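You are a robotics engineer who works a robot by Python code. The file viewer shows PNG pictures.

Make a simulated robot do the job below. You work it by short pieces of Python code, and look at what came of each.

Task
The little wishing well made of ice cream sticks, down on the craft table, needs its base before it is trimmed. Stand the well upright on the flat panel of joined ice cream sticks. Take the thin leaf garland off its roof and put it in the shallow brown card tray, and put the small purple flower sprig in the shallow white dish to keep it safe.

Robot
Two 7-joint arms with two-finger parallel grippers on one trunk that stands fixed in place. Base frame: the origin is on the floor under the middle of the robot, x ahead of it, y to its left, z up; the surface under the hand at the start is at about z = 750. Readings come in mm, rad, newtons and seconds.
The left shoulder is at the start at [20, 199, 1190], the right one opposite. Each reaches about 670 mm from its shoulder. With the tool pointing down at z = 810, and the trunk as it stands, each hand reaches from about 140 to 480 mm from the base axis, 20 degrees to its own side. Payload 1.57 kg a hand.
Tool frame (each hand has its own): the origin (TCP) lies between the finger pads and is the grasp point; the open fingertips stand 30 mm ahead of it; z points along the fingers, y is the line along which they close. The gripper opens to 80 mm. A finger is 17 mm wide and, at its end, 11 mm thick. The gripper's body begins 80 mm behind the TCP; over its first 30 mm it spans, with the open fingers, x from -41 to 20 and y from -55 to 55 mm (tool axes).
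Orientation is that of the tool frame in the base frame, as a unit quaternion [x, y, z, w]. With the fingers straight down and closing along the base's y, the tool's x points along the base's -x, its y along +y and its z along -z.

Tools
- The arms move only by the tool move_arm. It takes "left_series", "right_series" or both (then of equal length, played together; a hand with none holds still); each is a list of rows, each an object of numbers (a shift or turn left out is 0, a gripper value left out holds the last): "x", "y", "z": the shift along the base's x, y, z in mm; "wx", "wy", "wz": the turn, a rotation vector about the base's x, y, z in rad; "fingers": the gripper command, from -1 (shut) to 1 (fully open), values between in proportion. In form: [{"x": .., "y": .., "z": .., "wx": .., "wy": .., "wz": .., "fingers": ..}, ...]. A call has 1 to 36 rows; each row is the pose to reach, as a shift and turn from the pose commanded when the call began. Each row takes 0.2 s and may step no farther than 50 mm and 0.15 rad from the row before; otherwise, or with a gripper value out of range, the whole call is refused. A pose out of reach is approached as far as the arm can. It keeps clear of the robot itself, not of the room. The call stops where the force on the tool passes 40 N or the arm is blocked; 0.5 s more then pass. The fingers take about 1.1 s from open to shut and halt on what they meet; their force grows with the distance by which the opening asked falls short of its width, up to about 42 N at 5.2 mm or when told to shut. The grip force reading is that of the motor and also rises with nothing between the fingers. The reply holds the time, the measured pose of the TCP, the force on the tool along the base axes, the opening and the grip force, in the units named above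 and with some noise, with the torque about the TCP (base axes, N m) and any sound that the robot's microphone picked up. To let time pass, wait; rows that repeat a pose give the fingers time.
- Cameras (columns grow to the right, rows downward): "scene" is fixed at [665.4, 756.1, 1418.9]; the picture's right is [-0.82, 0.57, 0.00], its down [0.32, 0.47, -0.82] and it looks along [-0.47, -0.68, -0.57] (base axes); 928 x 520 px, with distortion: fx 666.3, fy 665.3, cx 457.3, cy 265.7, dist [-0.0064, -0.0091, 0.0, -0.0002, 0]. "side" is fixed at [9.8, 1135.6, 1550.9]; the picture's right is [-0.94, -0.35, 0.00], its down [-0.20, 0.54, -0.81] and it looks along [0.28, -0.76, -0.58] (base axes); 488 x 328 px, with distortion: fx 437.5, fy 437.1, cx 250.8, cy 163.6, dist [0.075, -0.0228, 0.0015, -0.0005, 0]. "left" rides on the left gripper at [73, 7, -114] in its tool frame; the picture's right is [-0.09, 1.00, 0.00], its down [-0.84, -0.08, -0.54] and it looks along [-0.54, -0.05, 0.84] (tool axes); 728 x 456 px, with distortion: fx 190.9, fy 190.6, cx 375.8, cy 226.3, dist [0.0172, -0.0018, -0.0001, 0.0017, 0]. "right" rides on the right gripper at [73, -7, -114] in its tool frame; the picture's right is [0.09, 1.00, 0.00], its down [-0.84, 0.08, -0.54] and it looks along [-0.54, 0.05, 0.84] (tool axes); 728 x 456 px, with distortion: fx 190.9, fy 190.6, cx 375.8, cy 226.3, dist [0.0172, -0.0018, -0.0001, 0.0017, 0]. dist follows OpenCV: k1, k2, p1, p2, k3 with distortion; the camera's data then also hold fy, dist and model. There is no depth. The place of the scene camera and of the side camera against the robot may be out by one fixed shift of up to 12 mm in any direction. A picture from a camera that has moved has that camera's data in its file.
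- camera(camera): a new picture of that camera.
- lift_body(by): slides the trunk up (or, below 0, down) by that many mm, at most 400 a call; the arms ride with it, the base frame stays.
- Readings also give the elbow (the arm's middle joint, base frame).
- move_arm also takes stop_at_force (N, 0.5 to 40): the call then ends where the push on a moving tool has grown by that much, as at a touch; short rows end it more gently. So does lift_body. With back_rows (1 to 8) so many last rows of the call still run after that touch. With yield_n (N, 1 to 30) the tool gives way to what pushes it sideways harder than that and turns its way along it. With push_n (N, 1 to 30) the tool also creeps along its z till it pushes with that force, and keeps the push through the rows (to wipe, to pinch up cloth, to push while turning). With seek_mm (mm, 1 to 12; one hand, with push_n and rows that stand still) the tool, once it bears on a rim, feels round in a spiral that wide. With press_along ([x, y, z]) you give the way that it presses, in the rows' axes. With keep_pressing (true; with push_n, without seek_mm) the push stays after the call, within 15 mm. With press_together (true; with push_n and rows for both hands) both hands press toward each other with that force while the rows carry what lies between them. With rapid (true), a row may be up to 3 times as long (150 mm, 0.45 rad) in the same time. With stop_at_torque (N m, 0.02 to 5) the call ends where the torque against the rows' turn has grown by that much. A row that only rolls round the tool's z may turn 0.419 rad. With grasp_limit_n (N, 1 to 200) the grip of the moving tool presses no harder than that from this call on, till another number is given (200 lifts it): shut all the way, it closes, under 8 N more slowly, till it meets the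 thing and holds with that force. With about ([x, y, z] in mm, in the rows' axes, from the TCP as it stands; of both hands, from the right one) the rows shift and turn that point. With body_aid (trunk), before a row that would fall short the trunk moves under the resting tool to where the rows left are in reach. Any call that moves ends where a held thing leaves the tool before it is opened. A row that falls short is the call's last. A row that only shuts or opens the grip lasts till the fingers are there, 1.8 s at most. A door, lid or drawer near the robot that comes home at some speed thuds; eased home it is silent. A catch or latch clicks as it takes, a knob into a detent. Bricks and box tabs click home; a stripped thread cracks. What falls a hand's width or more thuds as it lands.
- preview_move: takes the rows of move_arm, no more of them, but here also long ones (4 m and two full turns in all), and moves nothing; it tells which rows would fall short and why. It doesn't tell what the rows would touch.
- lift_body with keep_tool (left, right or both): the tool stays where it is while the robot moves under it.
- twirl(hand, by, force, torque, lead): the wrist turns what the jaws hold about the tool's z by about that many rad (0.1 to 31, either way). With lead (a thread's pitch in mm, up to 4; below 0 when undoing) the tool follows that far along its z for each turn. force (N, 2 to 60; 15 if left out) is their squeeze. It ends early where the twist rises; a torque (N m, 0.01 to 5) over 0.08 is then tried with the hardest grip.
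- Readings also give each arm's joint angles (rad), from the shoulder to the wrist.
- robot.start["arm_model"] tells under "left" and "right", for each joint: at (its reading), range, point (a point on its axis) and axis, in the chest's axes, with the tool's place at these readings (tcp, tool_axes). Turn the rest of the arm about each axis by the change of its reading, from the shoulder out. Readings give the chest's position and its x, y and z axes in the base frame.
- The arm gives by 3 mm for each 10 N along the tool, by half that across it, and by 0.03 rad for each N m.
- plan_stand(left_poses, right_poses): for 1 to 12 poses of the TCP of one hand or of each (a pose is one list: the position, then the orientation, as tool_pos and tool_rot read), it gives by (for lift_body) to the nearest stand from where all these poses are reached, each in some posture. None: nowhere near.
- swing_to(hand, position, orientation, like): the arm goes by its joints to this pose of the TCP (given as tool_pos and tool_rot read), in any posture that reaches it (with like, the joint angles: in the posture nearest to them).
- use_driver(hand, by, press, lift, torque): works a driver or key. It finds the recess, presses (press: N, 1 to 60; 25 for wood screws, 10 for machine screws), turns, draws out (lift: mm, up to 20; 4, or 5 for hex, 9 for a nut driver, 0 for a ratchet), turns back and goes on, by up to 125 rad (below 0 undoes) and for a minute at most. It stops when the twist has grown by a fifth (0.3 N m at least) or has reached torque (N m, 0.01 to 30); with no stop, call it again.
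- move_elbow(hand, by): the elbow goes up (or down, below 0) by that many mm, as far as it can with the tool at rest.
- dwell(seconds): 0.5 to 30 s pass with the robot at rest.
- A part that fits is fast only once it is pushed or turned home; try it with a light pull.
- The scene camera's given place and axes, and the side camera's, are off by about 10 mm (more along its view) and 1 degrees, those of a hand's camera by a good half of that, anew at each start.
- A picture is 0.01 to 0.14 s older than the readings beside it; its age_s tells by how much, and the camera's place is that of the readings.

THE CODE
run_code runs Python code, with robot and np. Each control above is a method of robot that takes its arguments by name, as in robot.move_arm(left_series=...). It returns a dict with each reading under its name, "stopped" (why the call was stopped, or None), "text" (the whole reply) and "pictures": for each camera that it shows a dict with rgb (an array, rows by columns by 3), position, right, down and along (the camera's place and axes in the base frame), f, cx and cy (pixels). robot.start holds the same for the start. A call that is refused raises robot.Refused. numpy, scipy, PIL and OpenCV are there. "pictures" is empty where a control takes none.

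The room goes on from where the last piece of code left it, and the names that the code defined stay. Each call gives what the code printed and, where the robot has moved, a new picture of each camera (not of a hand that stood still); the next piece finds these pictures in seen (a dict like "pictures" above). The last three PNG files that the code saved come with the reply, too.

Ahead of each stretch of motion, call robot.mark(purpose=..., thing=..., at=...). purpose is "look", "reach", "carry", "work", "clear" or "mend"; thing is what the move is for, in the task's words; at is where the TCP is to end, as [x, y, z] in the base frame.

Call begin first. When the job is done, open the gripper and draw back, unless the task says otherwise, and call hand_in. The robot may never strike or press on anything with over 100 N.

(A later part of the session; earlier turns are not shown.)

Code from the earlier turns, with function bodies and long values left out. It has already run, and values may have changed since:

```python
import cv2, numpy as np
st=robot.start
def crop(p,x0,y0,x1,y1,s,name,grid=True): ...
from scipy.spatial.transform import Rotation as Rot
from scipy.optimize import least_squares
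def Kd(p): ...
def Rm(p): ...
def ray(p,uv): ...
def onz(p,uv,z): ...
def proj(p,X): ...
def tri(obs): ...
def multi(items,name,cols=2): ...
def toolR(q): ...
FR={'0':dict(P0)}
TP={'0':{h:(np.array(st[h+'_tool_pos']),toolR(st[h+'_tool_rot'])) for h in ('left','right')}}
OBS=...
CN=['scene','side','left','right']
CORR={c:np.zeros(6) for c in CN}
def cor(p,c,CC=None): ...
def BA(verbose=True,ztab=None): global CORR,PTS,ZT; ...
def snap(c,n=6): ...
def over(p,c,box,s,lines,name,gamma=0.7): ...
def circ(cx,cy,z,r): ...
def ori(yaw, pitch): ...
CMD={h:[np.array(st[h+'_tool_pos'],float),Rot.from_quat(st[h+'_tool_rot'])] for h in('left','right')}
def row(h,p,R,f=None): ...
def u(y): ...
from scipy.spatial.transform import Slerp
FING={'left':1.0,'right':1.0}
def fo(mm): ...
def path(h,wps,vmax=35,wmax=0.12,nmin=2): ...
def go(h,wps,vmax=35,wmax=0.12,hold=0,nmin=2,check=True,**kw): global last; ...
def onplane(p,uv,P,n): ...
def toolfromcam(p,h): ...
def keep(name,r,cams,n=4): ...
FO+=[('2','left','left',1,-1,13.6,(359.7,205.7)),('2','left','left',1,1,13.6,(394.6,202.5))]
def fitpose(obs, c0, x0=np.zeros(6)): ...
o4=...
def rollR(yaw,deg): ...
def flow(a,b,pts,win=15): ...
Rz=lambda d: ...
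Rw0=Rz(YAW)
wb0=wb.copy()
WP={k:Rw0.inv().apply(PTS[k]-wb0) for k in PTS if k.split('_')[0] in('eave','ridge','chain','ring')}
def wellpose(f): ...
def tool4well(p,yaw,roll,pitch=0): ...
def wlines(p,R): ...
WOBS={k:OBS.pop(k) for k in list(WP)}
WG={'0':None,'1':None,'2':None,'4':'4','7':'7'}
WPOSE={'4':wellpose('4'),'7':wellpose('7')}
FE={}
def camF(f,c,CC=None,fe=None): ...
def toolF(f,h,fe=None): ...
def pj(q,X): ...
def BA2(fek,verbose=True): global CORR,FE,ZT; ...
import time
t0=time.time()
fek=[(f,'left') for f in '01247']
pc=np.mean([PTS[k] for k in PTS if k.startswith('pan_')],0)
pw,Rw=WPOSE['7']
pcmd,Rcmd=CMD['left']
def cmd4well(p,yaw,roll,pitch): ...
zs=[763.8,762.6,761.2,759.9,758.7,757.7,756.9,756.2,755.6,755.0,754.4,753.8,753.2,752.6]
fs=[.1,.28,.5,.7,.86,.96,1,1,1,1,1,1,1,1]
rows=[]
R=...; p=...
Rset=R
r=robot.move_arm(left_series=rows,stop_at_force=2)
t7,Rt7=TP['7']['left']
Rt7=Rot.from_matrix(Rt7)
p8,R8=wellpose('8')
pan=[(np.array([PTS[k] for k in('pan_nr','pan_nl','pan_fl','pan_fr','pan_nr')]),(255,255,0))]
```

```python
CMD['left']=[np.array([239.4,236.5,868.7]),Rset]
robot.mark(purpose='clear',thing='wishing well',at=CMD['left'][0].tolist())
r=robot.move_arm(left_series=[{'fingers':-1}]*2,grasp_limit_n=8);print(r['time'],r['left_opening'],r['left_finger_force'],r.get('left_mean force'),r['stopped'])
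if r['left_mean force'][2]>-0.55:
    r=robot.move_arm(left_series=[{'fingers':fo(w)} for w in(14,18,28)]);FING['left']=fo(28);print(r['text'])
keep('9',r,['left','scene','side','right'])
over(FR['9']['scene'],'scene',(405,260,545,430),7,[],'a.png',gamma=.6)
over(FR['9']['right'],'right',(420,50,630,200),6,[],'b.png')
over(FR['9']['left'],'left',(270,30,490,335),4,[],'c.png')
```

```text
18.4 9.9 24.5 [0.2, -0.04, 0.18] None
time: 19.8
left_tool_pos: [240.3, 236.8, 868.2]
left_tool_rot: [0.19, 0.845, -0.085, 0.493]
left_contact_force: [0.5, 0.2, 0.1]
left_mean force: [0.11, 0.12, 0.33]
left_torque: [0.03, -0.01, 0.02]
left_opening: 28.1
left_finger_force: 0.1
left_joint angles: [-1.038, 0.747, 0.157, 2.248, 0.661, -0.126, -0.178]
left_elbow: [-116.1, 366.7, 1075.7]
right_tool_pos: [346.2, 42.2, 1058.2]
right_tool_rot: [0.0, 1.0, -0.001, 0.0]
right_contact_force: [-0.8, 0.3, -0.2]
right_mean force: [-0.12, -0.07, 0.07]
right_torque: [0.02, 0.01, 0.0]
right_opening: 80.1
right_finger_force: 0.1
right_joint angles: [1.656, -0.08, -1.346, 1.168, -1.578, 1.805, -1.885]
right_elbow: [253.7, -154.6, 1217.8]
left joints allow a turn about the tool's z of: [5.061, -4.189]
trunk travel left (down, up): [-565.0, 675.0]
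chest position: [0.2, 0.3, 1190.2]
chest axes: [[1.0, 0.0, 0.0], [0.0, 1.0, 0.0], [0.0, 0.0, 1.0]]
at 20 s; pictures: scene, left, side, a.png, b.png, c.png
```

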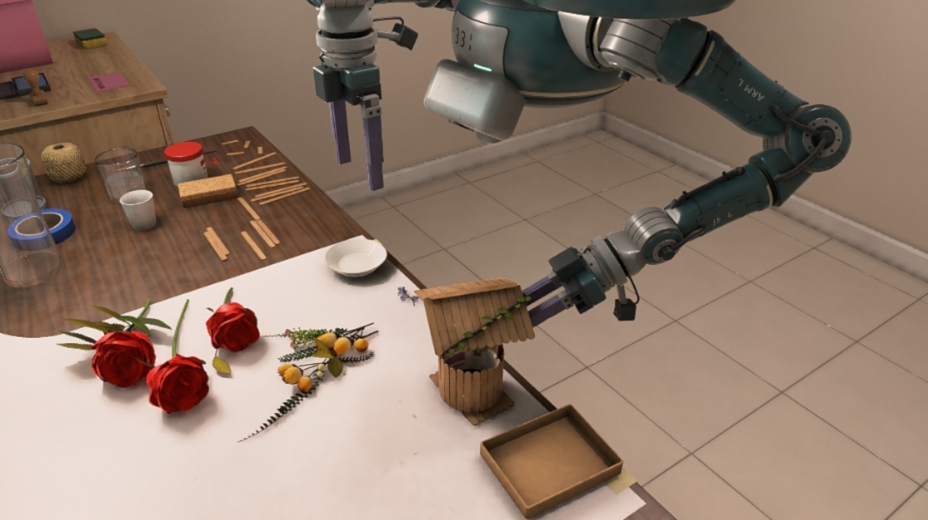

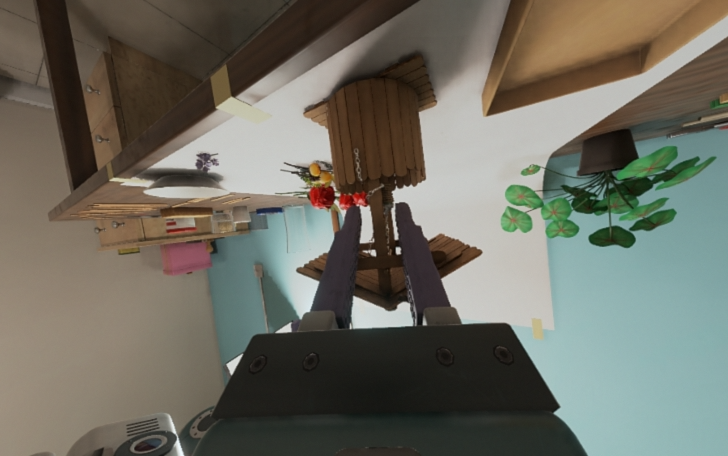

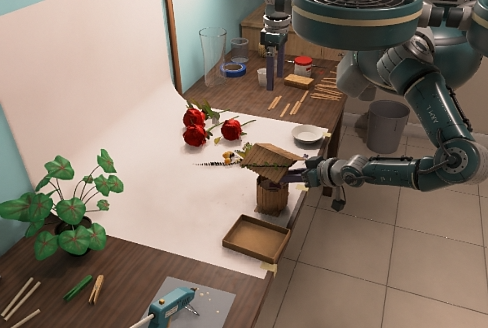

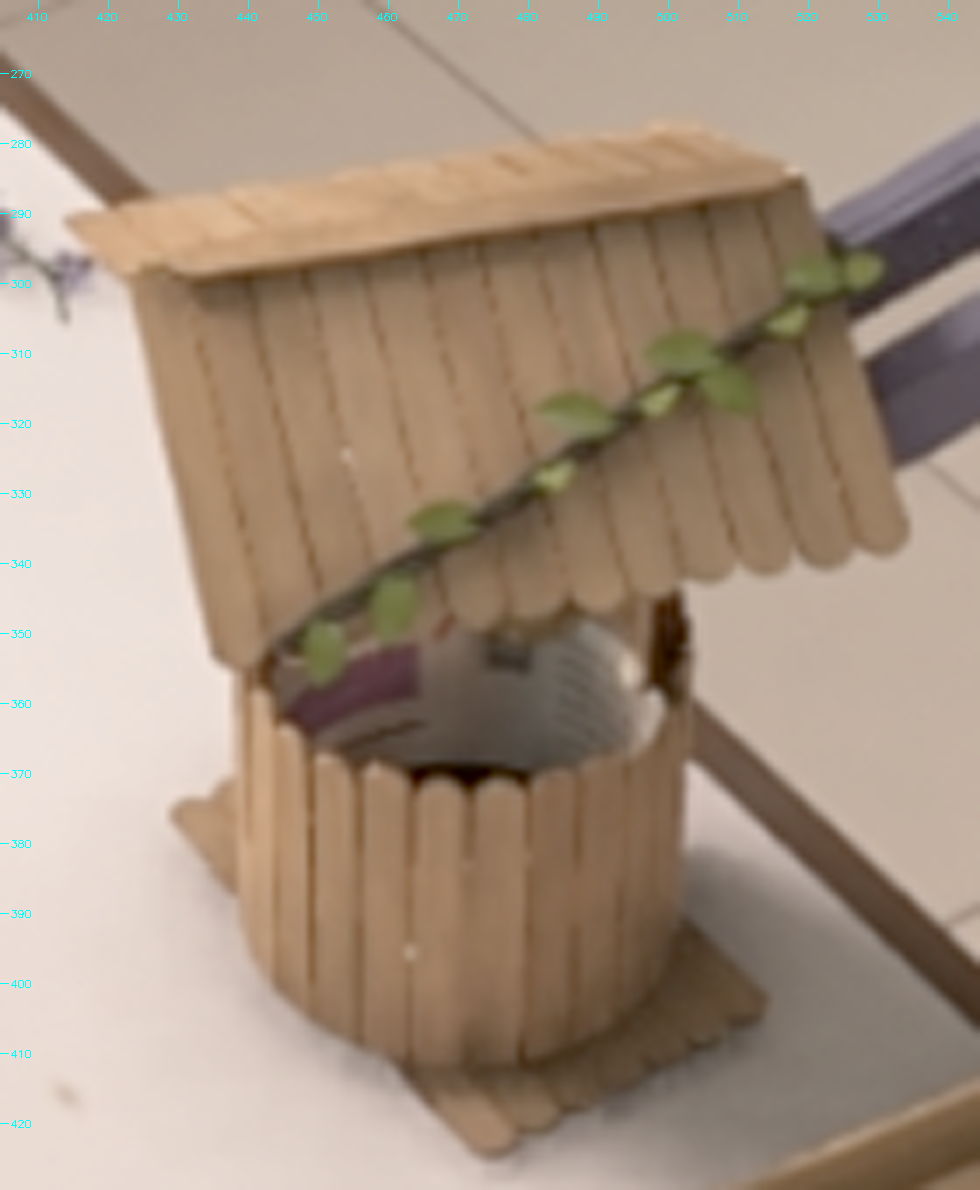

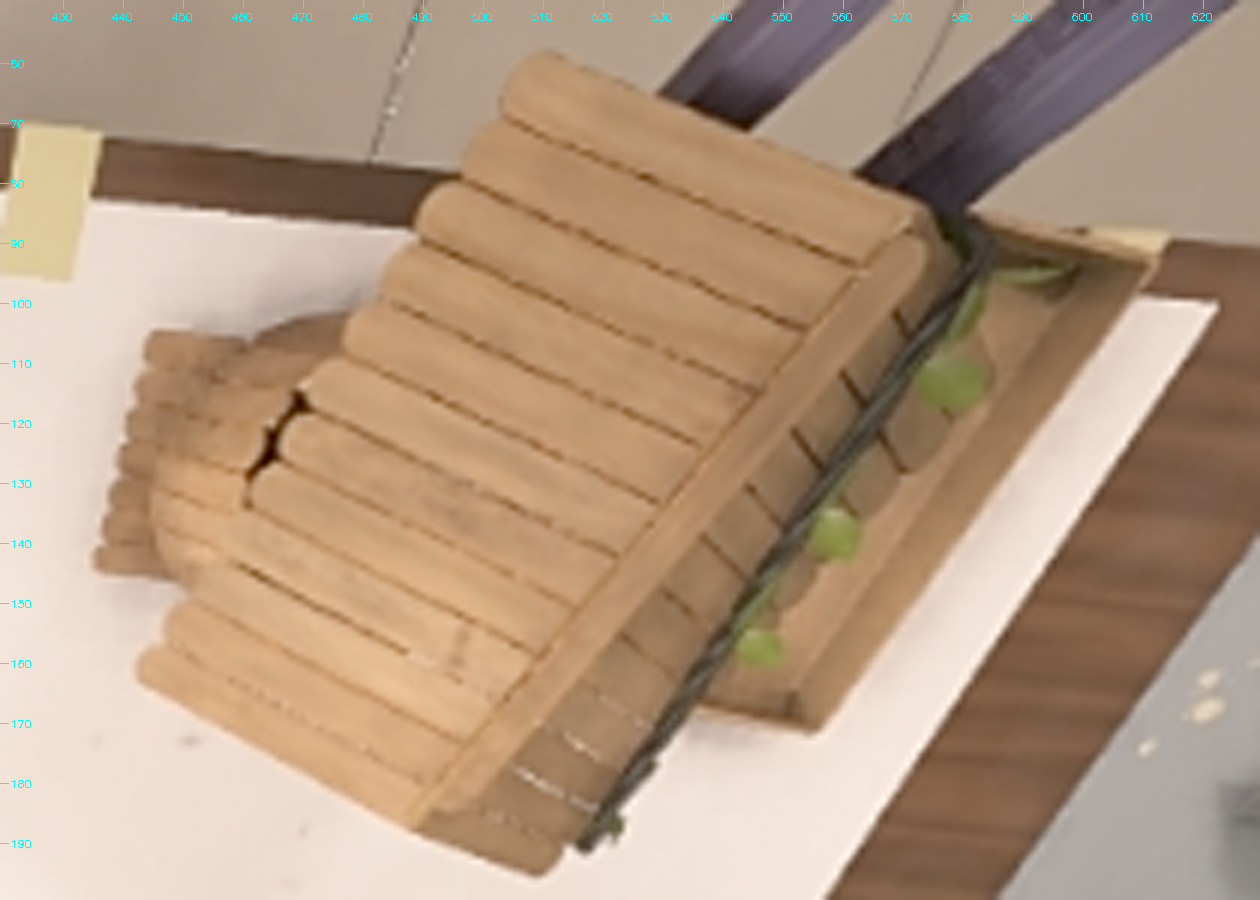

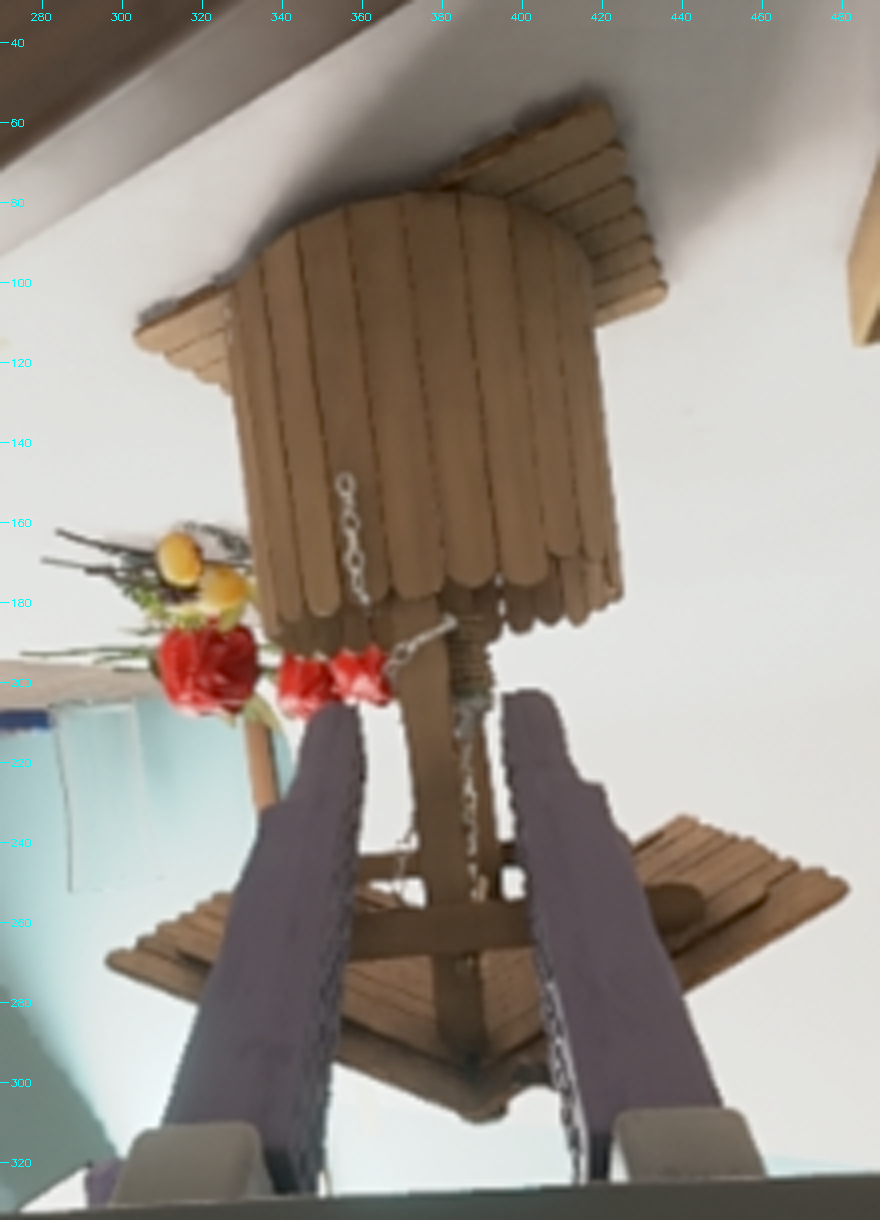

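```python
for k,v in dict(eave_rf=(413.3,291),ridge_f=(423.5,299.7),eave_lf=(435.5,356),eave_ln=(535,338),ridge_n=(519.5,284.8),eave_rn=(501,276.5)).items():WOBS[k][('9','scene')]=v
for k,v in dict(eave_rf=(440.8,162),ridge_f=(488.5,187.7),ridge_n=(573.3,83.3),eave_rn=(507.5,56.5),eave_lf=(510.8,196.3)).items():WOBS[k][('9','right')]=v
for k,v in dict(chain_tip=(355.6,147.9),ring=(370,193.2),chain_x=(383,185),eave_rn=(295.7,270),eave_ln=(482.3,251.8),eave_lf=(441,233)).items():WOBS[k][('9','left')]=v
for k,v in dict(pan_nl=(421,53.5),pan_nr=(302,113.3),pan_fl=(437.5,103.3),tray_fr=(484,115.7)).items(): OBS[k][('9','left')]=v
WG['9']='9';WPOSE['9']=(p8,R8);fek=[(f,'left') for f in '012479']
BA2(fek,False)
p9,R9=WPOSE['9'];print({k:v.round(1).tolist() for k,v in WP.items()})
Q=R9.apply(np.array([WP[k] for k in('ridge_n','ridge_f','eave_lf','eave_ln')]))+p9
q0=Q.mean(0);nr=np.linalg.svd(Q-q0)[2][2];nr*=np.sign(nr[2]);print('normal',nr,np.degrees(np.arccos(nr[2])),(Q-q0)@nr)
cs,cr=camF('9','scene'),camF('9','right')
X,e=tri([(cs,(443.7,352.5)),(cr,(516.3,191))]);print('far end',X,e,R9.inv().apply(X-p9),(X-q0)@nr)
o,v1=ray(cr,(530,170.5));_,v2=ray(cr,(566,117.5));npl=np.cross(v1,v2)
S=[]
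for uv in[(452,346),(462,340),(477,331.2),(489,323.3),(512,307.8)]:
    X=onplane(cs,uv,o,npl);S.append(X);print(uv,X,R9.inv().apply(X-p9),((X-q0)@nr).round(1))
for a,b in[((483.7,327.7),(546,157.3)),((498.7,316.8),(559,138.3)),((517,305.5),(578,113))]:
    X,e=tri([(cs,a),(cr,b)]);print('leaf',R9.inv().apply(X-p9),((X-q0)@nr).round(1),e)
```

```text
{'scene': (array([ -6. ,   0.5, -11.7]), array([-0.21, -0.45, -0.17])), 'side': (array([-6.1, -9.8, 10.3]), array([0.15, 0.14, 0.24])), 'left': (array([-2.5, -4.4, -2.7]), array([-0.27,  0.34, -0.21])), 'right': (array([ 0.3, -4.2, -5.9]), array([0.52, 0.15, 0.45]))} [751.49   7.92  28.37]
{('0', 'left'): (array([ 0.6,  0.1, -0.3]), array([-0.08,  0.26,  0.07])), ('1', 'left'): (array([-0.5, -0.6,  0.3]), array([-0.03, -0.07, -0.03])), ('2', 'left'): (array([-0.1, -0.4,  0. ]), array([-0.03, -0.12,  0.03])), ('4', 'left'): (array([-0.1, -0.2, -0.2]), array([-0.02, -0.08,  0.  ])), ('7', 'left'): (array([ 0.6,  0.2, -0.8]), array([ 0.15, -0.04,  0.13])), ('9', 'left'): (array([-0.9,  0.1, -0. ]), array([-0.01, -0.  , -0.07]))}
well 4 [472.96 399.8  753.52] [-2.55 -0.12 12.58]
well 7 [289.65 222.39 764.75] [  4.28   0.78 -18.5 ]
well 9 [291.49 220.68 755.78] [ -0.09   0.29 -18.98]
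{'eave_rn': [-62.3, -65.5, 135.2], 'eave_rf': [61.0, -66.3, 135.2], 'eave_ln': [-62.5, 64.6, 134.2], 'eave_lf': [62.0, 64.7, 135.0], 'ridge_n': [-63.2, -0.7, 167.4], 'ridge_f': [61.0, -1.6, 168.8], 'chain_tip': [-44.6, -12.6, 48.7], 'chain_x': [-40.7, 4.8, 79.3], 'ring': [-41.8, -6.1, 84.1]}
normal [0.15 0.43 0.89] 27.11503360120428 [-0.02  0.02 -0.02  0.02]
far end [362.12 264.68 892.71] [array([ 0.1, -0. ]), array([-0.1,  0.1])] [ 51.79  64.35 137.3 ] 1.9628180377319888
(452, 346) [349.72 263.54 895.88] [ 40.42  59.24 140.39] 2.5
(462, 340) [335.36 263.53 898.25] [ 26.83  54.56 142.69] 2.5
(477, 331.2) [313.56 263.66 901.68] [  6.15  47.58 146.01] 2.4
(489, 323.3) [295.38 263.17 905.24] [-10.89  41.19 149.48] 2.7
(512, 307.8) [259.53 261.95 912.55] [-44.44  28.37 156.59] 3.4
leaf [ -1.06  50.3  152.03] 9.1 [array([-0.2,  0.1]), array([ 0.2, -0.2])]
leaf [-22.91  41.13 156.94] 9.4 [array([-0.1,  0. ]), array([ 0.1, -0.1])]
leaf [-48.87  32.65 162.37] 10.6 [array([-0.3,  0.1]), array([ 0.4, -0.3])]
at 20 s; pictures: none, as the robot has not moved
```

```python
gd=S[0]-S[4];gd-=nr*(gd@nr);gd/=np.linalg.norm(gd)
gp=S[2]+(S[3]-S[2])*0.2;gs=gp-nr*((gp-q0)@nr)
zt_=-nr;xt=-gd;yt=np.cross(zt_,xt);RG=Rot.from_matrix(np.c_[xt,yt,zt_]);print(RG.as_matrix(),gs)
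pa,Ra=CMD['left'];sl=Slerp([0,1],Rot.concatenate([Ra,RG]))
preG=gs+nr*(30+22)
wps=[(pa-Ra.apply([0,0,58]),Ra,None),(R9.apply([-108,22,192])+p9,sl(0.25),None),(R9.apply([-62,62,218])+p9,sl(0.72),None),(preG,RG,fo(24))]
rows,_=path('left',wps,35,0.125);print(len(rows),robot.preview_move(left_series=rows)['text'])
# clearance check against roof and garland
aa,bb=np.meshgrid(np.linspace(-63,63,40),np.linspace(-66,66,41));roof=R9.apply(np.c_[aa.ravel(),bb.ravel(),169-np.abs(bb.ravel())*0.51])+p9
gar=np.array([gp+gd*s+nr*h for s in np.linspace(-80,55,40) for h in(0,6,12)])
fp=np.array([[x,y,z] for x in(-8.5,8.5) for y in(-28,-14,14,28) for z in np.linspace(-80,30,12)]+[[x,y,-80] for x in(-41,20) for y in(-55,0,55)]+[[73,7,-95],[90,7,-114]])
from scipy.spatial import cKDTree
def rowpose(h,rw): return CMD[h][0]+[rw['x'],rw['y'],rw['z']],Rot.from_rotvec([rw['wx'],rw['wy'],rw['wz']])*CMD[h][1]
for rw in rows:
    p,R=rowpose('left',rw);F=R.apply(fp)+p;print(p,cKDTree(roof).query(F)[0].min().round(1),cKDTree(gar).query(F)[0].min().round(1))
```

```text
[[-0.98 -0.09 -0.15]
 [-0.02  0.9  -0.43]
 [ 0.17 -0.42 -0.89]] [309.56 262.49 900.2 ]
14 left hand would fall short: row 5, 6, 7, 8, 9, 13, 14 (row 5: joint 1, 4 at its end (1 is at the shoulder); short by 17.0 mm and 0.087 rad; another posture of the arm reaches the last pose; with body_aid the robot looks for a place from which the rows are in reach)
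[232.04 238.84 871.78] 22.1 24.8
[210.99 245.58 881.19] 25.6 27.4
[192.82 255.48 897.52] 20.8 23.9
[193.84 265.48 921.32] 14.2 9.6
[196.36 273.93 943.3 ] 18.9 10.7
[200.74 280.9  954.09] 24.1 18.1
[210.29 287.86 962.34] 27.0 19.7
[223.87 293.99 968.78] 30.3 19.1
[239.93 298.19 972.83] 34.1 23.0
[256.97 299.4  973.85] 38.7 27.4
[277.99 296.27 967.53] 36.2 24.9
[299.   290.74 956.93] 28.7 19.2
[312.55 286.48 949.19] 22.9 16.4
[317.17 284.94 946.49] 20.6 15.9
at 20 s; pictures: scene, side
```

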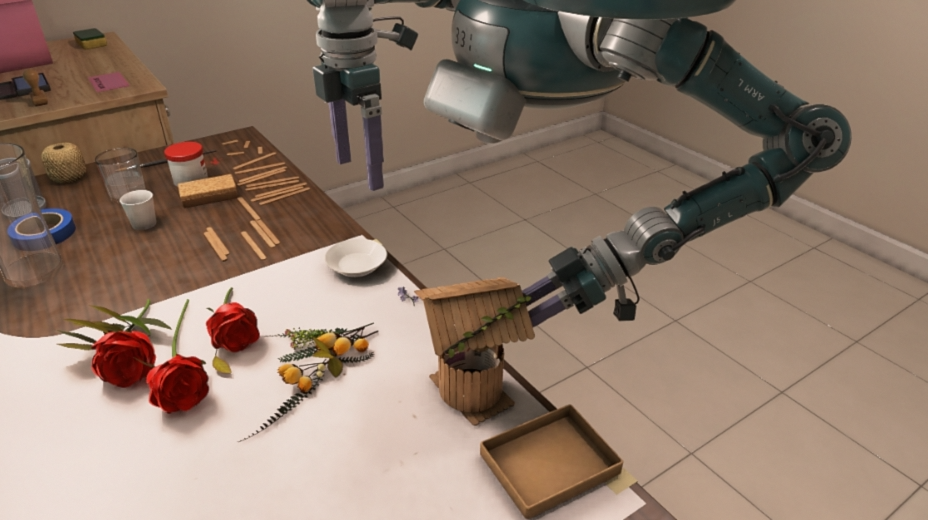

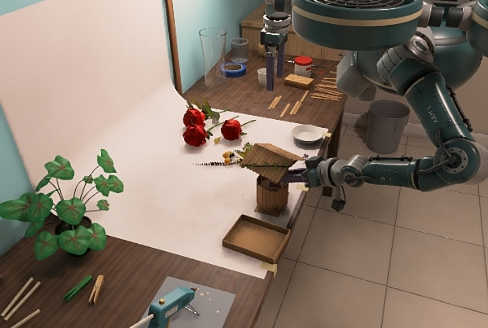

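```python
AM=st['arm_model']
def fk(h,q,chest=np.array([0,0,1190.])):
    m=AM[h];R=np.eye(3);t=np.zeros(3);pts=[]
    for i in range(7):
        p=np.array(m['point'][i]);a=np.array(m['axis'][i]);Ri=Rot.from_rotvec(a/np.linalg.norm(a)*(q[i]-m['at'][i])).as_matrix()
        pts.append(R@p+t+chest);t=t+R@(p-Ri@p);R=R@Ri
    return R@np.array(m['tcp'])+t+chest,R@np.array(m['tool_axes']).T,np.array(pts)
def ik(h,p,R,q0,ez=None):
    lo,hi=np.array(AM[h]['range']).T
    def f(q):
        P,RR,pts=fk(h,q);return np.r_[P-p,200*(Rot.from_matrix(RR)*R.inv()).as_rotvec(),(q-q0)*0.3,0 if ez is None else (pts[3][2]-ez)*.2]
    s=least_squares(f,np.clip(q0,lo+1e-3,hi-1e-3),bounds=(lo,hi));return s.x,np.linalg.norm(f(s.x)[:6]),fk(h,s.x)[2][3]
qn=np.array(r['left_joint angles']);print(fk('left',qn)[0])
for ez in(1020,1080,1140,1200): print(ez,ik('left',preG,RG,np.array(st['left_joint angles']),ez))
def tryit(wps,show=False):
    rows,_=path('left',wps,38,0.13);t=robot.preview_move(left_series=rows)['text']
    cl=[]
    for rw in rows:
        p,R=rowpose('left',rw);F=R.apply(fp)+p;cl.append((cKDTree(roof).query(F)[0].min(),cKDTree(gar).query(F)[0].min()))
    print(len(rows),np.min(cl,0),t[:230])
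for tilt in(0,8,15):
    RGt=RG*Rot.from_euler('y',-tilt,degrees=True);pG=gs-RGt.apply([0,0,30])+nr*22
    for y1,y2 in((-45,-50),(-55,-60)):
        Rb=ori(y1,38);Rc=Slerp([0,1],Rot.concatenate([ori(y2,45),RGt]))(0.45)
        wps=[(pa-Ra.apply([0,0,58]),Ra,None),(R9.apply([-92,25,170])+p9-Rb.apply([0,0,30]),Rb,None),(R9.apply([-62,50,200])+p9-Rc.apply([0,0,30]),Rc,None),(pG,RGt,fo(24))]
        print(tilt,y1,y2,end=': ');tryit(wps)
```

```text
[238.86 236.54 868.9 ]
1020 (array([ 0.59,  0.83, -0.21,  1.48,  1.39, -2.01,  0.35]), np.float64(2.222039364779828), array([ 133.18,  372.  , 1066.88]))
1080 (array([ 0.64,  0.9 , -0.33,  1.47,  1.48, -1.94,  0.36]), np.float64(0.001404492374489239), array([ 132.1 ,  381.29, 1080.  ]))
1140 (array([ 1.03,  1.15, -1.05,  1.47,  1.83, -1.6 ,  0.33]), np.float64(0.0019973229745418506), array([ 128.  ,  408.09, 1139.94]))
1200 (array([ 1.76,  1.15, -2.08,  1.47,  2.18, -1.31,  0.2 ]), np.float64(0.002086277973918248), array([ 138.21,  408.33, 1199.86]))
0 -45 -50: 17 [11.52 11.22] left hand would fall short: row 16, 17 (row 16: the arm would meet the robot's body; short by 11.0 mm and 0.07 rad; another posture of the arm reaches the last pose; with body_aid the robot looks for a place from which the rows ar
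0 -55 -60: 18 [10.65 10.47] left hand would fall short: row 16, 17, 18 (row 16: the arm would meet the robot's body; short by 16.0 mm and 0.122 rad; another posture of the arm reaches the last pose; with body_aid the robot looks for a place from which the ro
8 -45 -50: 16 [11.77 10.76] every row is in reach
8 -55 -60: 18 [10.9  10.16] every row is in reach
15 -45 -50: 16 [11.43 11.46] every row is in reach
15 -55 -60: 17 [10.61 10.42] every row is in reach
at 20 s; pictures: scene, side
```

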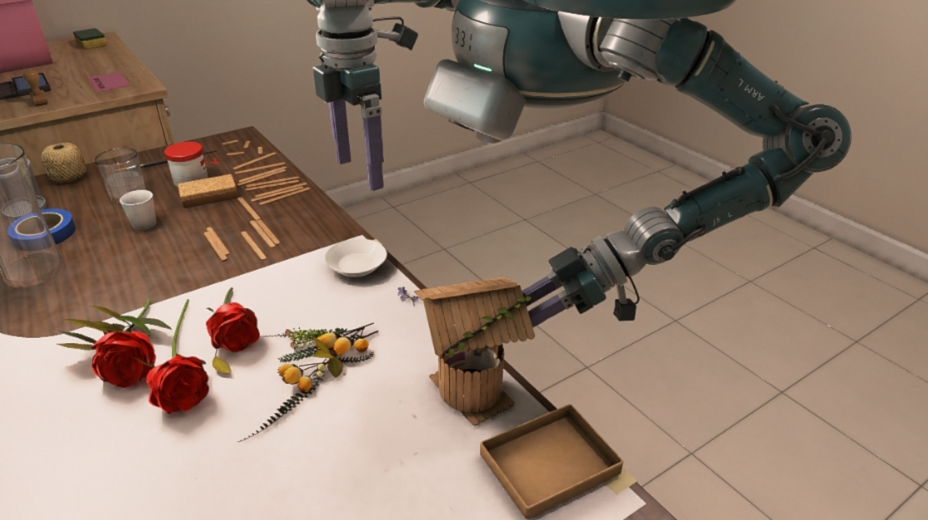

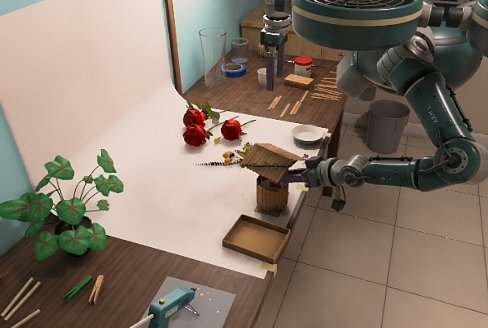

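```python
tc=np.mean([PTS[k] for k in PTS if k.startswith('tray_')],0);print(tc)
def mk(tilt):
    RGt=RG*Rot.from_euler('y',-tilt,degrees=True);G=gs-RGt.apply([0,0,30]);pG=G+nr*20
    Rb=ori(-47,38);Rc=Slerp([0,1],Rot.concatenate([ori(-50,45),RGt]))(0.45)
    return [(pa-Ra.apply([0,0,60]),Ra,None),(R9.apply([-97,27,172])+p9-Rb.apply([0,0,30]),Rb,None),(R9.apply([-64,52,204])+p9-Rc.apply([0,0,30]),Rc,None),(pG,RGt,fo(24))],G,RGt
for tilt in(5,6,7,8):
    wps,G,RGt=mk(tilt);print(tilt,end=': ');tryit(wps)
    rows,_=path('left',wps,38,0.13)
    Rt=ori(25,90-tilt)
    rows+=[row('left',G,RGt),row('left',G+nr*25,RGt),row('left',[300,360,930],Slerp([0,1],Rot.concatenate([RGt,Rt]))(0.5)),row('left',np.r_[tc[:2],792],Rt)]
    print('   ',robot.preview_move(left_series=rows)['text'][:200])
```

```text
[281.08 376.63 772.55]
5: 17 [13.43 12.68] left hand would fall short: row 16, 17 (row 16: the arm would meet the robot's body; short by 10.0 mm and 0.052 rad; another posture of the arm reaches the last pose; with body_aid the robot looks for a place from which the rows a
    left hand would fall short: row 16, 17, 18, 19, 21 (row 16: the arm would meet the robot's body; short by 10.0 mm and 0.052 rad; another posture of the arm reaches the last pose; with body_aid the rob
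6: 16 [14.21 11.99] every row is in reach
    left hand would fall short: row 17, 20 (row 17: the arm would meet the robot's body; short by 21.0 mm and 0.0 rad; another posture of the arm reaches the last pose; with body_aid the robot looks for a
7: 16 [14.12 12.01] every row is in reach
    left hand would fall short: row 17, 20 (row 17: the arm would meet the robot's body; short by 9.0 mm and 0.0 rad; another posture of the arm reaches the last pose; with body_aid the robot looks for a 
8: 16 [14.03 12.04] every row is in reach
    left hand would fall short: row 20 (row 20: the arm would meet the robot's body; short by 44.0 mm and 0.087 rad; another posture of the arm reaches the last pose; with body_aid the robot looks for a p
at 20 s; pictures: scene, side
```

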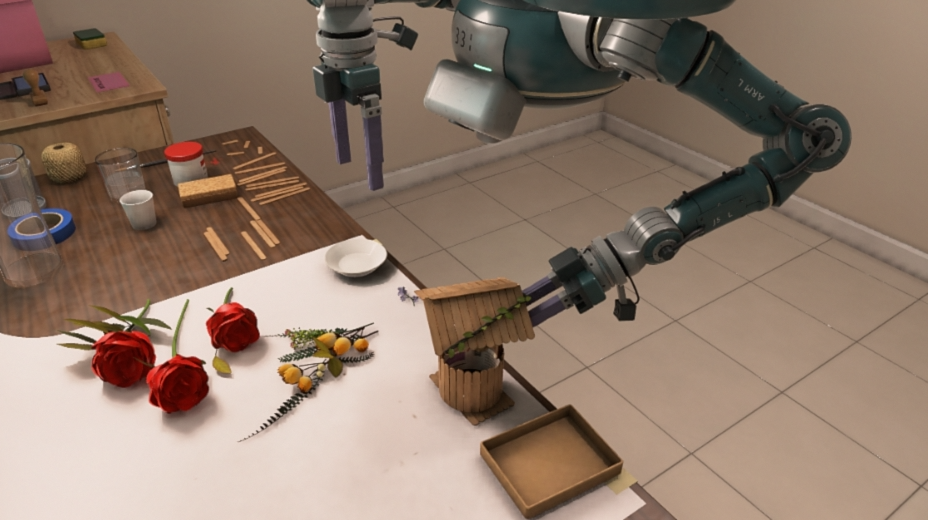

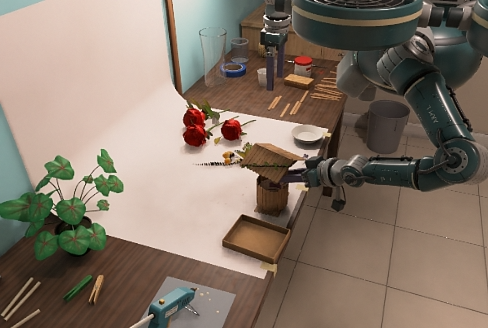

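```python
TILT=9
wps,G,RGt=mk(TILT);tryit(wps)
rows,_=path('left',wps,38,0.13)
Rt=rollR(-38,-12)*ori(-38,90-TILT)
rows+=[row('left',G-nr*3,RGt),row('left',G+nr*25,RGt),row('left',[300,360,930],Slerp([0,1],Rot.concatenate([RGt,Rt]))(0.5)),row('left',np.r_[tc[:2],792],Rt)]
t=robot.preview_move(left_series=rows)['text'];print(t)
assert 'every row' in t
robot.mark(purpose='reach',thing='leaf garland',at=G.tolist())
r=go('left',wps,vmax=38,wmax=0.13)
keep('10',r,['left','scene','side','right'])
stem=[(np.array([gp-gd*70,gp+gd*52]),(255,0,0)),(gp[None],(0,255,255))]
over(FR['10']['scene'],'scene',(405,250,555,400),7,stem,'a.png',gamma=.6)
over(FR['10']['right'],'right',(470,50,680,220),6,stem,'b.png')
over(FR['10']['left'],'left',(290,90,460,280),6,stem,'c.png')
```

```text
16 [13.96 12.08] every row is in reach
left hand would fall short: row 20 (row 20: the arm would meet the robot's body; short by 84.0 mm and 0.244 rad; another posture of the arm reaches the last pose; with body_aid the robot looks for a place from which the rows are in reach)
Traceback (most recent call last):
  File "code27", line 8, in <module>
    assert 'every row' in t
           ^^^^^^^^^^^^^^^^
AssertionError
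at 20 s; pictures: scene, side
```

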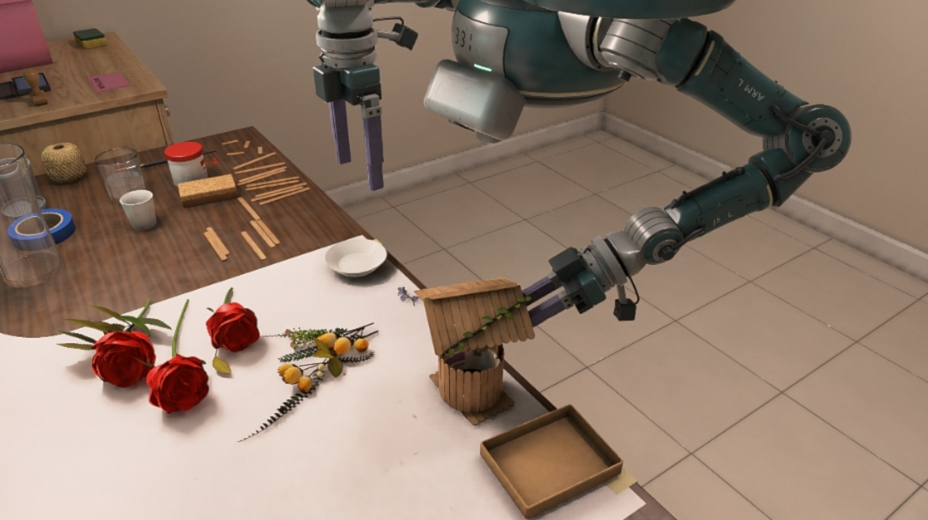

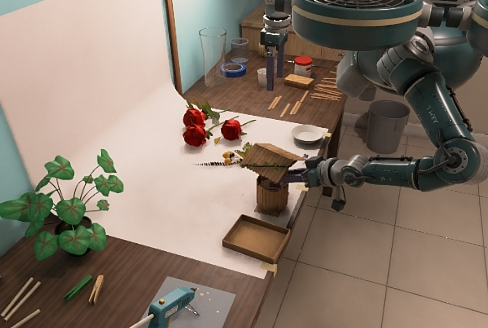

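```python
def emu(rows,h='left',q=None):
    q=np.array(r[h+'_joint angles']) if q is None else q;out=[]
    for rw in rows:
        p,R=rowpose(h,rw);q,e,el=ik(h,p,R,q);out.append(np.r_[q,e,el])
    return np.array(out)
print(emu(rows))
def withz(Rref,z):
    z0=Rref.apply([0,0,1]);a=np.cross(z0,z);s=np.linalg.norm(a)
    return Rot.from_rotvec(a/s*np.arctan2(s,z0@z))*Rref
def zdir(y,p): return ori(y,p).apply([0,0,1])
def mk2(tilt,y1,p1,y2,p2):
    RGt=RG*Rot.from_euler('y',-tilt,degrees=True);G=gs-RGt.apply([0,0,30]);pG=G+nr*20
    s=Slerp([0,1],Rot.concatenate([Ra,RGt]))
    Rb=withz(s(0.25),zdir(y1,p1));Rc=withz(s(0.6),zdir(y2,p2))
    return [(pa-Ra.apply([0,0,60]),Ra,None),(R9.apply([-97,27,172])+p9-Rb.apply([0,0,30]),Rb,None),(R9.apply([-64,55,208])+p9-Rc.apply([0,0,30]),Rc,None),(pG,RGt,fo(24))],G,RGt
for tilt in(0,6):
  for a in((-50,28,-70,35),(-50,20,-75,28),(-55,15,-85,25)):
    wps,G,RGt=mk2(tilt,*a);print(tilt,a,end=': ');tryit(wps)
    rows,_=path('left',wps,38,0.13);n0=len(rows)
    Rt=ori(25,90-tilt)
    rows+=[row('left',G-nr*3,RGt),row('left',G+nr*25,RGt),row('left',[300,360,930],Slerp([0,1],Rot.concatenate([RGt,Rt]))(0.5)),row('left',np.r_[tc[:2],792],Rt)]
    print('   ',robot.preview_move(left_series=rows)['text'][:200]);print('   ',emu(rows)[n0-1])
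```

```text
[[  -1.09    0.75    0.18    2.27    0.66   -0.1    -0.18    0.   -120.74
   365.28 1087.8 ]
 [  -1.15    0.48    0.36    2.31    1.5    -0.33   -1.12    0.01 -160.12
   317.43 1083.04]
 [  -1.15    0.25    0.56    2.35    1.61   -0.61   -1.26    0.   -179.52
   271.84 1076.85]
 [  -1.15    0.39    0.72    2.34    1.72   -0.78   -1.22    0.   -168.61
   304.82 1084.44]
 [  -1.15    0.53    0.85    2.28    1.84   -0.93   -1.21    0.   -152.37
   336.8  1094.06]
 [  -1.15    0.66    0.94    2.22    1.92   -1.06   -1.21    0.   -133.46
   362.94 1103.55]
 [  -1.15    0.74    1.03    2.27    1.86   -1.1    -0.93    0.   -122.7
   376.2  1111.68]
 [  -1.15    0.86    1.1     2.29    1.82   -1.15   -0.65    0.   -100.97
   395.93 1123.08]
 [  -1.15    1.02    1.14    2.26    1.81   -1.19   -0.41    0.    -71.39
   415.27 1137.4 ]
 [  -1.15    1.18    1.15    2.2     1.81   -1.23   -0.21    0.    -39.31
   429.05 1151.97]
 [  -1.15    1.31    1.13    2.12    1.83   -1.24   -0.05    0.    -11.52
   436.07 1163.75]
 [  -1.15    1.44    1.08    2.03    1.86   -1.22    0.09    0.     18.49
   439.18 1175.91]
 [  -1.15    1.59    1.01    1.92    1.92   -1.19    0.2     0.     50.93
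   437.59 1188.54]
 [  -1.15    1.73    0.92    1.81    2.     -1.14    0.26    0.     80.44
   431.68 1199.63]
 [  -1.15    1.83    0.86    1.73    2.07   -1.11    0.27    0.     99.68
   425.41 1206.68]
 [  -1.15    1.86    0.83    1.7     2.1    -1.09    0.27    0.    106.44
   422.72 1209.13]
 [  -1.15    1.9     0.73    1.73    2.12   -0.98    0.27    0.    114.22
   419.42 1210.58]
 [  -1.08    1.87    0.75    1.7     2.14   -1.09    0.26    0.    106.97
   421.94 1214.97]
 [  -1.12    1.81    0.75    1.51    2.08   -1.2    -0.31    0.     94.36
   427.35 1204.65]
 [  -1.15    2.16    0.      1.58    2.71   -0.41   -1.15   34.36  151.59
   398.2  1219.95]]
0 (-50, 28, -70, 35): 17 [14.85 14.7 ] every row is in reach
    every row is in reach
    [  -1.15    2.08    0.7     1.47    2.36   -1.19    0.1     0.    147.24
  400.25 1224.68]
0 (-50, 20, -75, 28): 19 [14.52 14.95] every row is in reach
    every row is in reach
    [  -1.14    2.08    0.68    1.47    2.37   -1.19    0.09    0.    147.74
  399.71 1225.9 ]
0 (-55, 15, -85, 25): 20 [14.31 15.1 ] every row is in reach
    every row is in reach
    [   0.72    1.01   -0.55    1.47    1.61   -1.8     0.36    0.    128.25
  394.55 1100.92]
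6 (-50, 28, -70, 35): 17 [14.79 14.8 ] left hand would fall short: row 17 (row 17: the arm would meet the robot's body; short by 4.0 mm and 0.017 rad; another posture of the arm reaches the last pose; with body_aid the robot looks for a place from which the rows are in
    left hand would fall short: row 17, 18, 21 (row 17: the arm would meet the robot's body; short by 4.0 mm and 0.017 rad; another posture of the arm reaches the last pose; with body_aid the robot looks 
    [  -1.15    1.93    0.8     1.63    2.18   -1.13    0.22    0.    119.53
  416.7  1214.27]
6 (-50, 20, -75, 28): 18 [14.5  14.43] every row is in reach
    every row is in reach
    [  -1.09    1.95    0.7     1.63    2.22   -1.09    0.2     0.    121.92
  414.72 1221.08]
6 (-55, 15, -85, 25): 20 [14.32 14.8 ] every row is in reach
    every row is in reach
    [   0.59    1.11   -0.47    1.63    1.63   -1.66    0.41    0.    104.95
  407.42 1104.95]
at 20 s; pictures: scene, side
```

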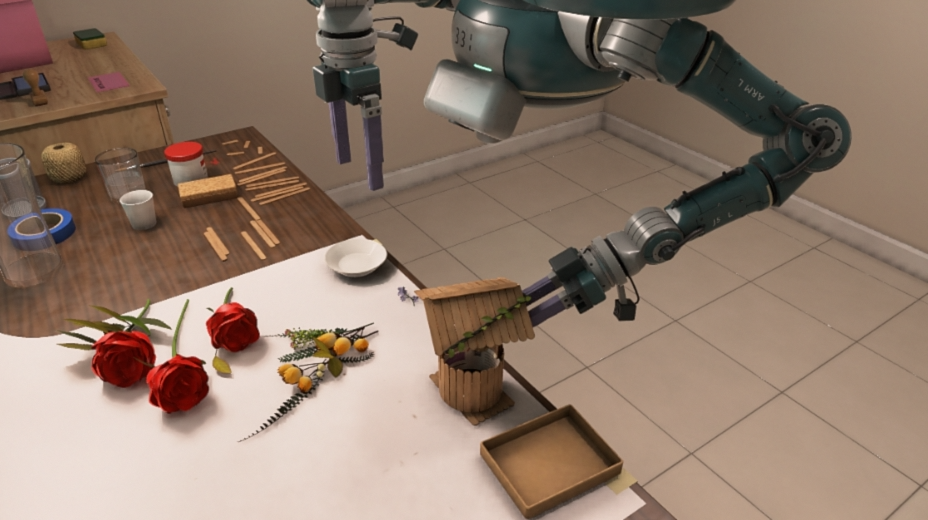

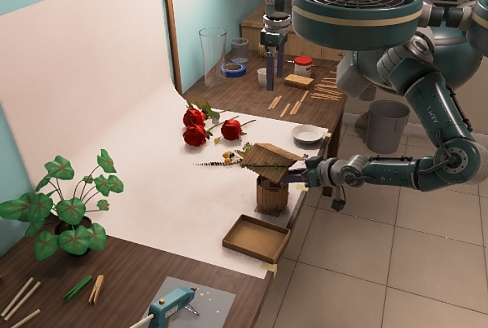

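```python
np.set_printoptions(linewidth=160)
def mk3(y0,p0,y1,p1,y2,p2):
    G=gs+nr*30;pG=G+nr*20
    s=Slerp([0,1],Rot.concatenate([Ra,RG]))
    R0=withz(Ra,zdir(y0,p0));Rb=withz(s(0.25),zdir(y1,p1));Rc=withz(s(0.6),zdir(y2,p2))
    tip0=pa+Ra.apply([0,0,30])-52*u(-23)+[0,0,20]
    return [(tip0-R0.apply([0,0,30]),R0,None),(R9.apply([-97,30,168])+p9-Rb.apply([0,0,30]),Rb,None),(R9.apply([-64,58,204])+p9-Rc.apply([0,0,30]),Rc,None),(pG,RG,fo(24))],G
postpts=R9.apply([[-41,b,z] for b in(-6,0,5) for z in range(75,165,3)]+[[-45,b,z] for b in range(-45,46,3) for z in(134,143)])+p9
for a in((-32,27,-58,18,-82,26),(-34,26,-60,17,-85,25)):
    wps,G=mk3(*a);print(a,end=': ');tryit(wps)
    rows,_=path('left',wps,38,0.13);n0=len(rows)
    print('post clearance',[cKDTree(postpts).query(rowpose('left',rw)[1].apply(fp)+rowpose('left',rw)[0])[0].min().round(1) for rw in rows[:5]])
    Rt=ori(25,90)
    rows+=[row('left',G-nr*3,RG),row('left',G+nr*25,RG),row('left',[300,360,930],Slerp([0,1],Rot.concatenate([RG,Rt]))(0.5)),row('left',np.r_[tc[:2],792],Rt)]
    print('   ',robot.preview_move(left_series=rows)['text'][:200]);print(emu(rows))
```

```text
(-32, 27, -58, 18, -82, 26): 19 [14.64 15.1 ] every row is in reach
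post clearance [np.float64(5.6), np.float64(14.9), np.float64(27.9), np.float64(29.9), np.float64(32.8)]
    every row is in reach
[[  -1.1     0.8     0.17    2.24    0.68   -0.06   -0.17    0.   -114.34  373.01 1092.17]
 [  -1.06    0.4     0.44    2.22    1.7    -0.54   -1.33    0.   -157.4   302.04 1064.2 ]
 [  -1.08    0.39    0.57    2.15    1.92   -0.76   -1.47    0.   -160.21  302.16 1068.37]
 [  -1.05    0.5     0.65    2.05    2.07   -0.92   -1.42    0.   -145.75  326.83 1071.28]
 [  -1.01    0.6     0.7     1.93    2.19   -1.07   -1.38    0.   -128.13  348.68 1073.57]
 [  -0.96    0.71    0.7     1.79    2.3    -1.22   -1.35    0.   -108.09  367.32 1075.28]
 [  -0.93    0.81    0.68    1.7     2.37   -1.32   -1.28    0.    -90.64  383.56 1082.32]
 [  -0.95    0.93    0.7     1.68    2.4    -1.34   -1.13    0.    -73.95  400.46 1097.92]
 [  -0.94    1.06    0.69    1.63    2.44   -1.37   -0.99    0.    -50.17  415.97 1113.25]
 [  -0.9     1.22    0.61    1.54    2.51   -1.41   -0.89    0.    -20.36  428.56 1130.35]
 [  -0.87    1.43    0.45    1.42    2.67   -1.42   -0.88    0.     17.54  437.3  1156.94]
 [  -0.9     1.56    0.41    1.39    2.73   -1.4    -0.82    0.     41.45  438.25 1176.43]
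 [  -0.85    1.59    0.44    1.45    2.61   -1.34   -0.62    0.     47.89  437.86 1182.86]
 [  -0.84    1.67    0.43    1.49    2.55   -1.28   -0.46    0.     62.46  435.73 1196.26]
 [  -0.86    1.8     0.42    1.52    2.53   -1.21   -0.33    0.     84.08  429.67 1213.9 ]
 [  -0.91    1.94    0.41    1.52    2.53   -1.15   -0.2     0.    111.16  417.87 1230.91]
 [  -0.96    2.08    0.42    1.51    2.54   -1.12   -0.1     0.    136.56  403.04 1241.72]
 [  -1.      2.16    0.43    1.48    2.55   -1.1    -0.04    0.    152.5   391.89 1245.95]
 [  -1.02    2.19    0.43    1.47    2.55   -1.1    -0.02    0.    157.88  387.8  1246.91]
 [  -1.08    2.2     0.44    1.5     2.55   -1.02   -0.02    0.    163.79  385.48 1239.47]
 [  -1.01    2.19    0.43    1.46    2.55   -1.12   -0.02    0.    156.73  388.18 1248.4 ]
 [  -0.79    2.12    0.14    1.57    2.35   -0.96    0.17    0.    129.15  401.19 1261.39]
 [  -1.15    2.28    0.      1.71    1.95   -0.3     0.79   27.33  173.01  380.45 1229.49]]
(-34, 26, -60, 17, -85, 25): 19 [14.06 15.1 ] every row is in reach
post clearance [np.float64(5.6), np.float64(14.9), np.float64(27.4), np.float64(29.3), np.float64(32.2)]
    every row is in reach
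[[  -1.1     0.81    0.17    2.24    0.68   -0.05   -0.16    0.   -112.97  374.65 1093.23]
 [  -1.15    0.6     0.36    2.2    -1.16    0.34    1.63    0.01 -145.06  342.54 1089.73]
 [  -1.15    0.54    0.52    2.11   -1.      0.65    1.51    0.   -151.83  333.53 1088.6 ]
 [  -1.13    0.64    0.6     2.01   -0.87    0.83    1.57    0.   -136.36  354.13 1093.1 ]
 [  -1.1     0.74    0.64    1.88   -0.76    1.      1.62    0.   -117.66  372.55 1096.03]
 [  -1.04    0.85    0.63    1.74   -0.67    1.17    1.66    0.    -96.29  388.3  1097.6 ]
 [  -1.02    0.95    0.62    1.65   -0.61    1.27    1.74    0.    -77.29  402.04 1105.14]
 [  -1.05    1.06    0.65    1.63   -0.58    1.3     1.89    0.    -59.09  415.43 1120.76]
 [  -1.05    1.19    0.66    1.57   -0.55    1.34    2.03    0.    -34.08  426.97 1135.29]
 [  -1.04    1.35    0.6     1.48   -0.47    1.39    2.13    0.     -2.2   435.51 1151.83]
 [  -1.1     1.55    0.53    1.36   -0.31    1.44    2.14    0.     38.7   438.34 1174.2 ]
 [  -1.11    1.66    0.52    1.31   -0.29    1.44    2.24    0.     60.74  436.06 1184.7 ]
 [  -1.02    1.66    0.53    1.38   -0.44    1.38    2.45    0.     61.78  435.94 1189.06]
 [  -0.97    1.71    0.52    1.44   -0.54    1.31    2.64    0.     71.07  433.98 1197.75]
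 [  -0.94    1.8     0.5     1.48   -0.6     1.25    2.8     0.     88.07  428.82 1210.91]
 [  -0.96    1.93    0.48    1.5    -0.63    1.18    2.95    0.    111.7   418.53 1225.85]
 [  -0.95    2.11    0.37    1.5    -0.55    1.11    3.      0.    140.38  399.6  1246.2 ]
 [  -0.95    2.25    0.28    1.48   -0.44    1.06    3.      0.    161.06  381.22 1259.24]
 [  -0.96    2.29    0.25    1.47   -0.41    1.05    3.      0.    167.85  374.42 1262.55]
 [  -1.02    2.3     0.27    1.5    -0.41    0.97    3.      0.    174.11  372.29 1254.17]
 [  -0.95    2.29    0.25    1.46   -0.41    1.06    3.      0.    166.62  374.75 1264.24]
 [  -0.79    2.38   -0.14    1.57   -0.33    0.81    3.      0.    159.55  366.83 1291.26]
 [  -1.15    2.46   -0.19    1.72   -0.13    0.15    3.     32.14  197.37  353.44 1240.86]]
at 20 s; pictures: scene, side
```

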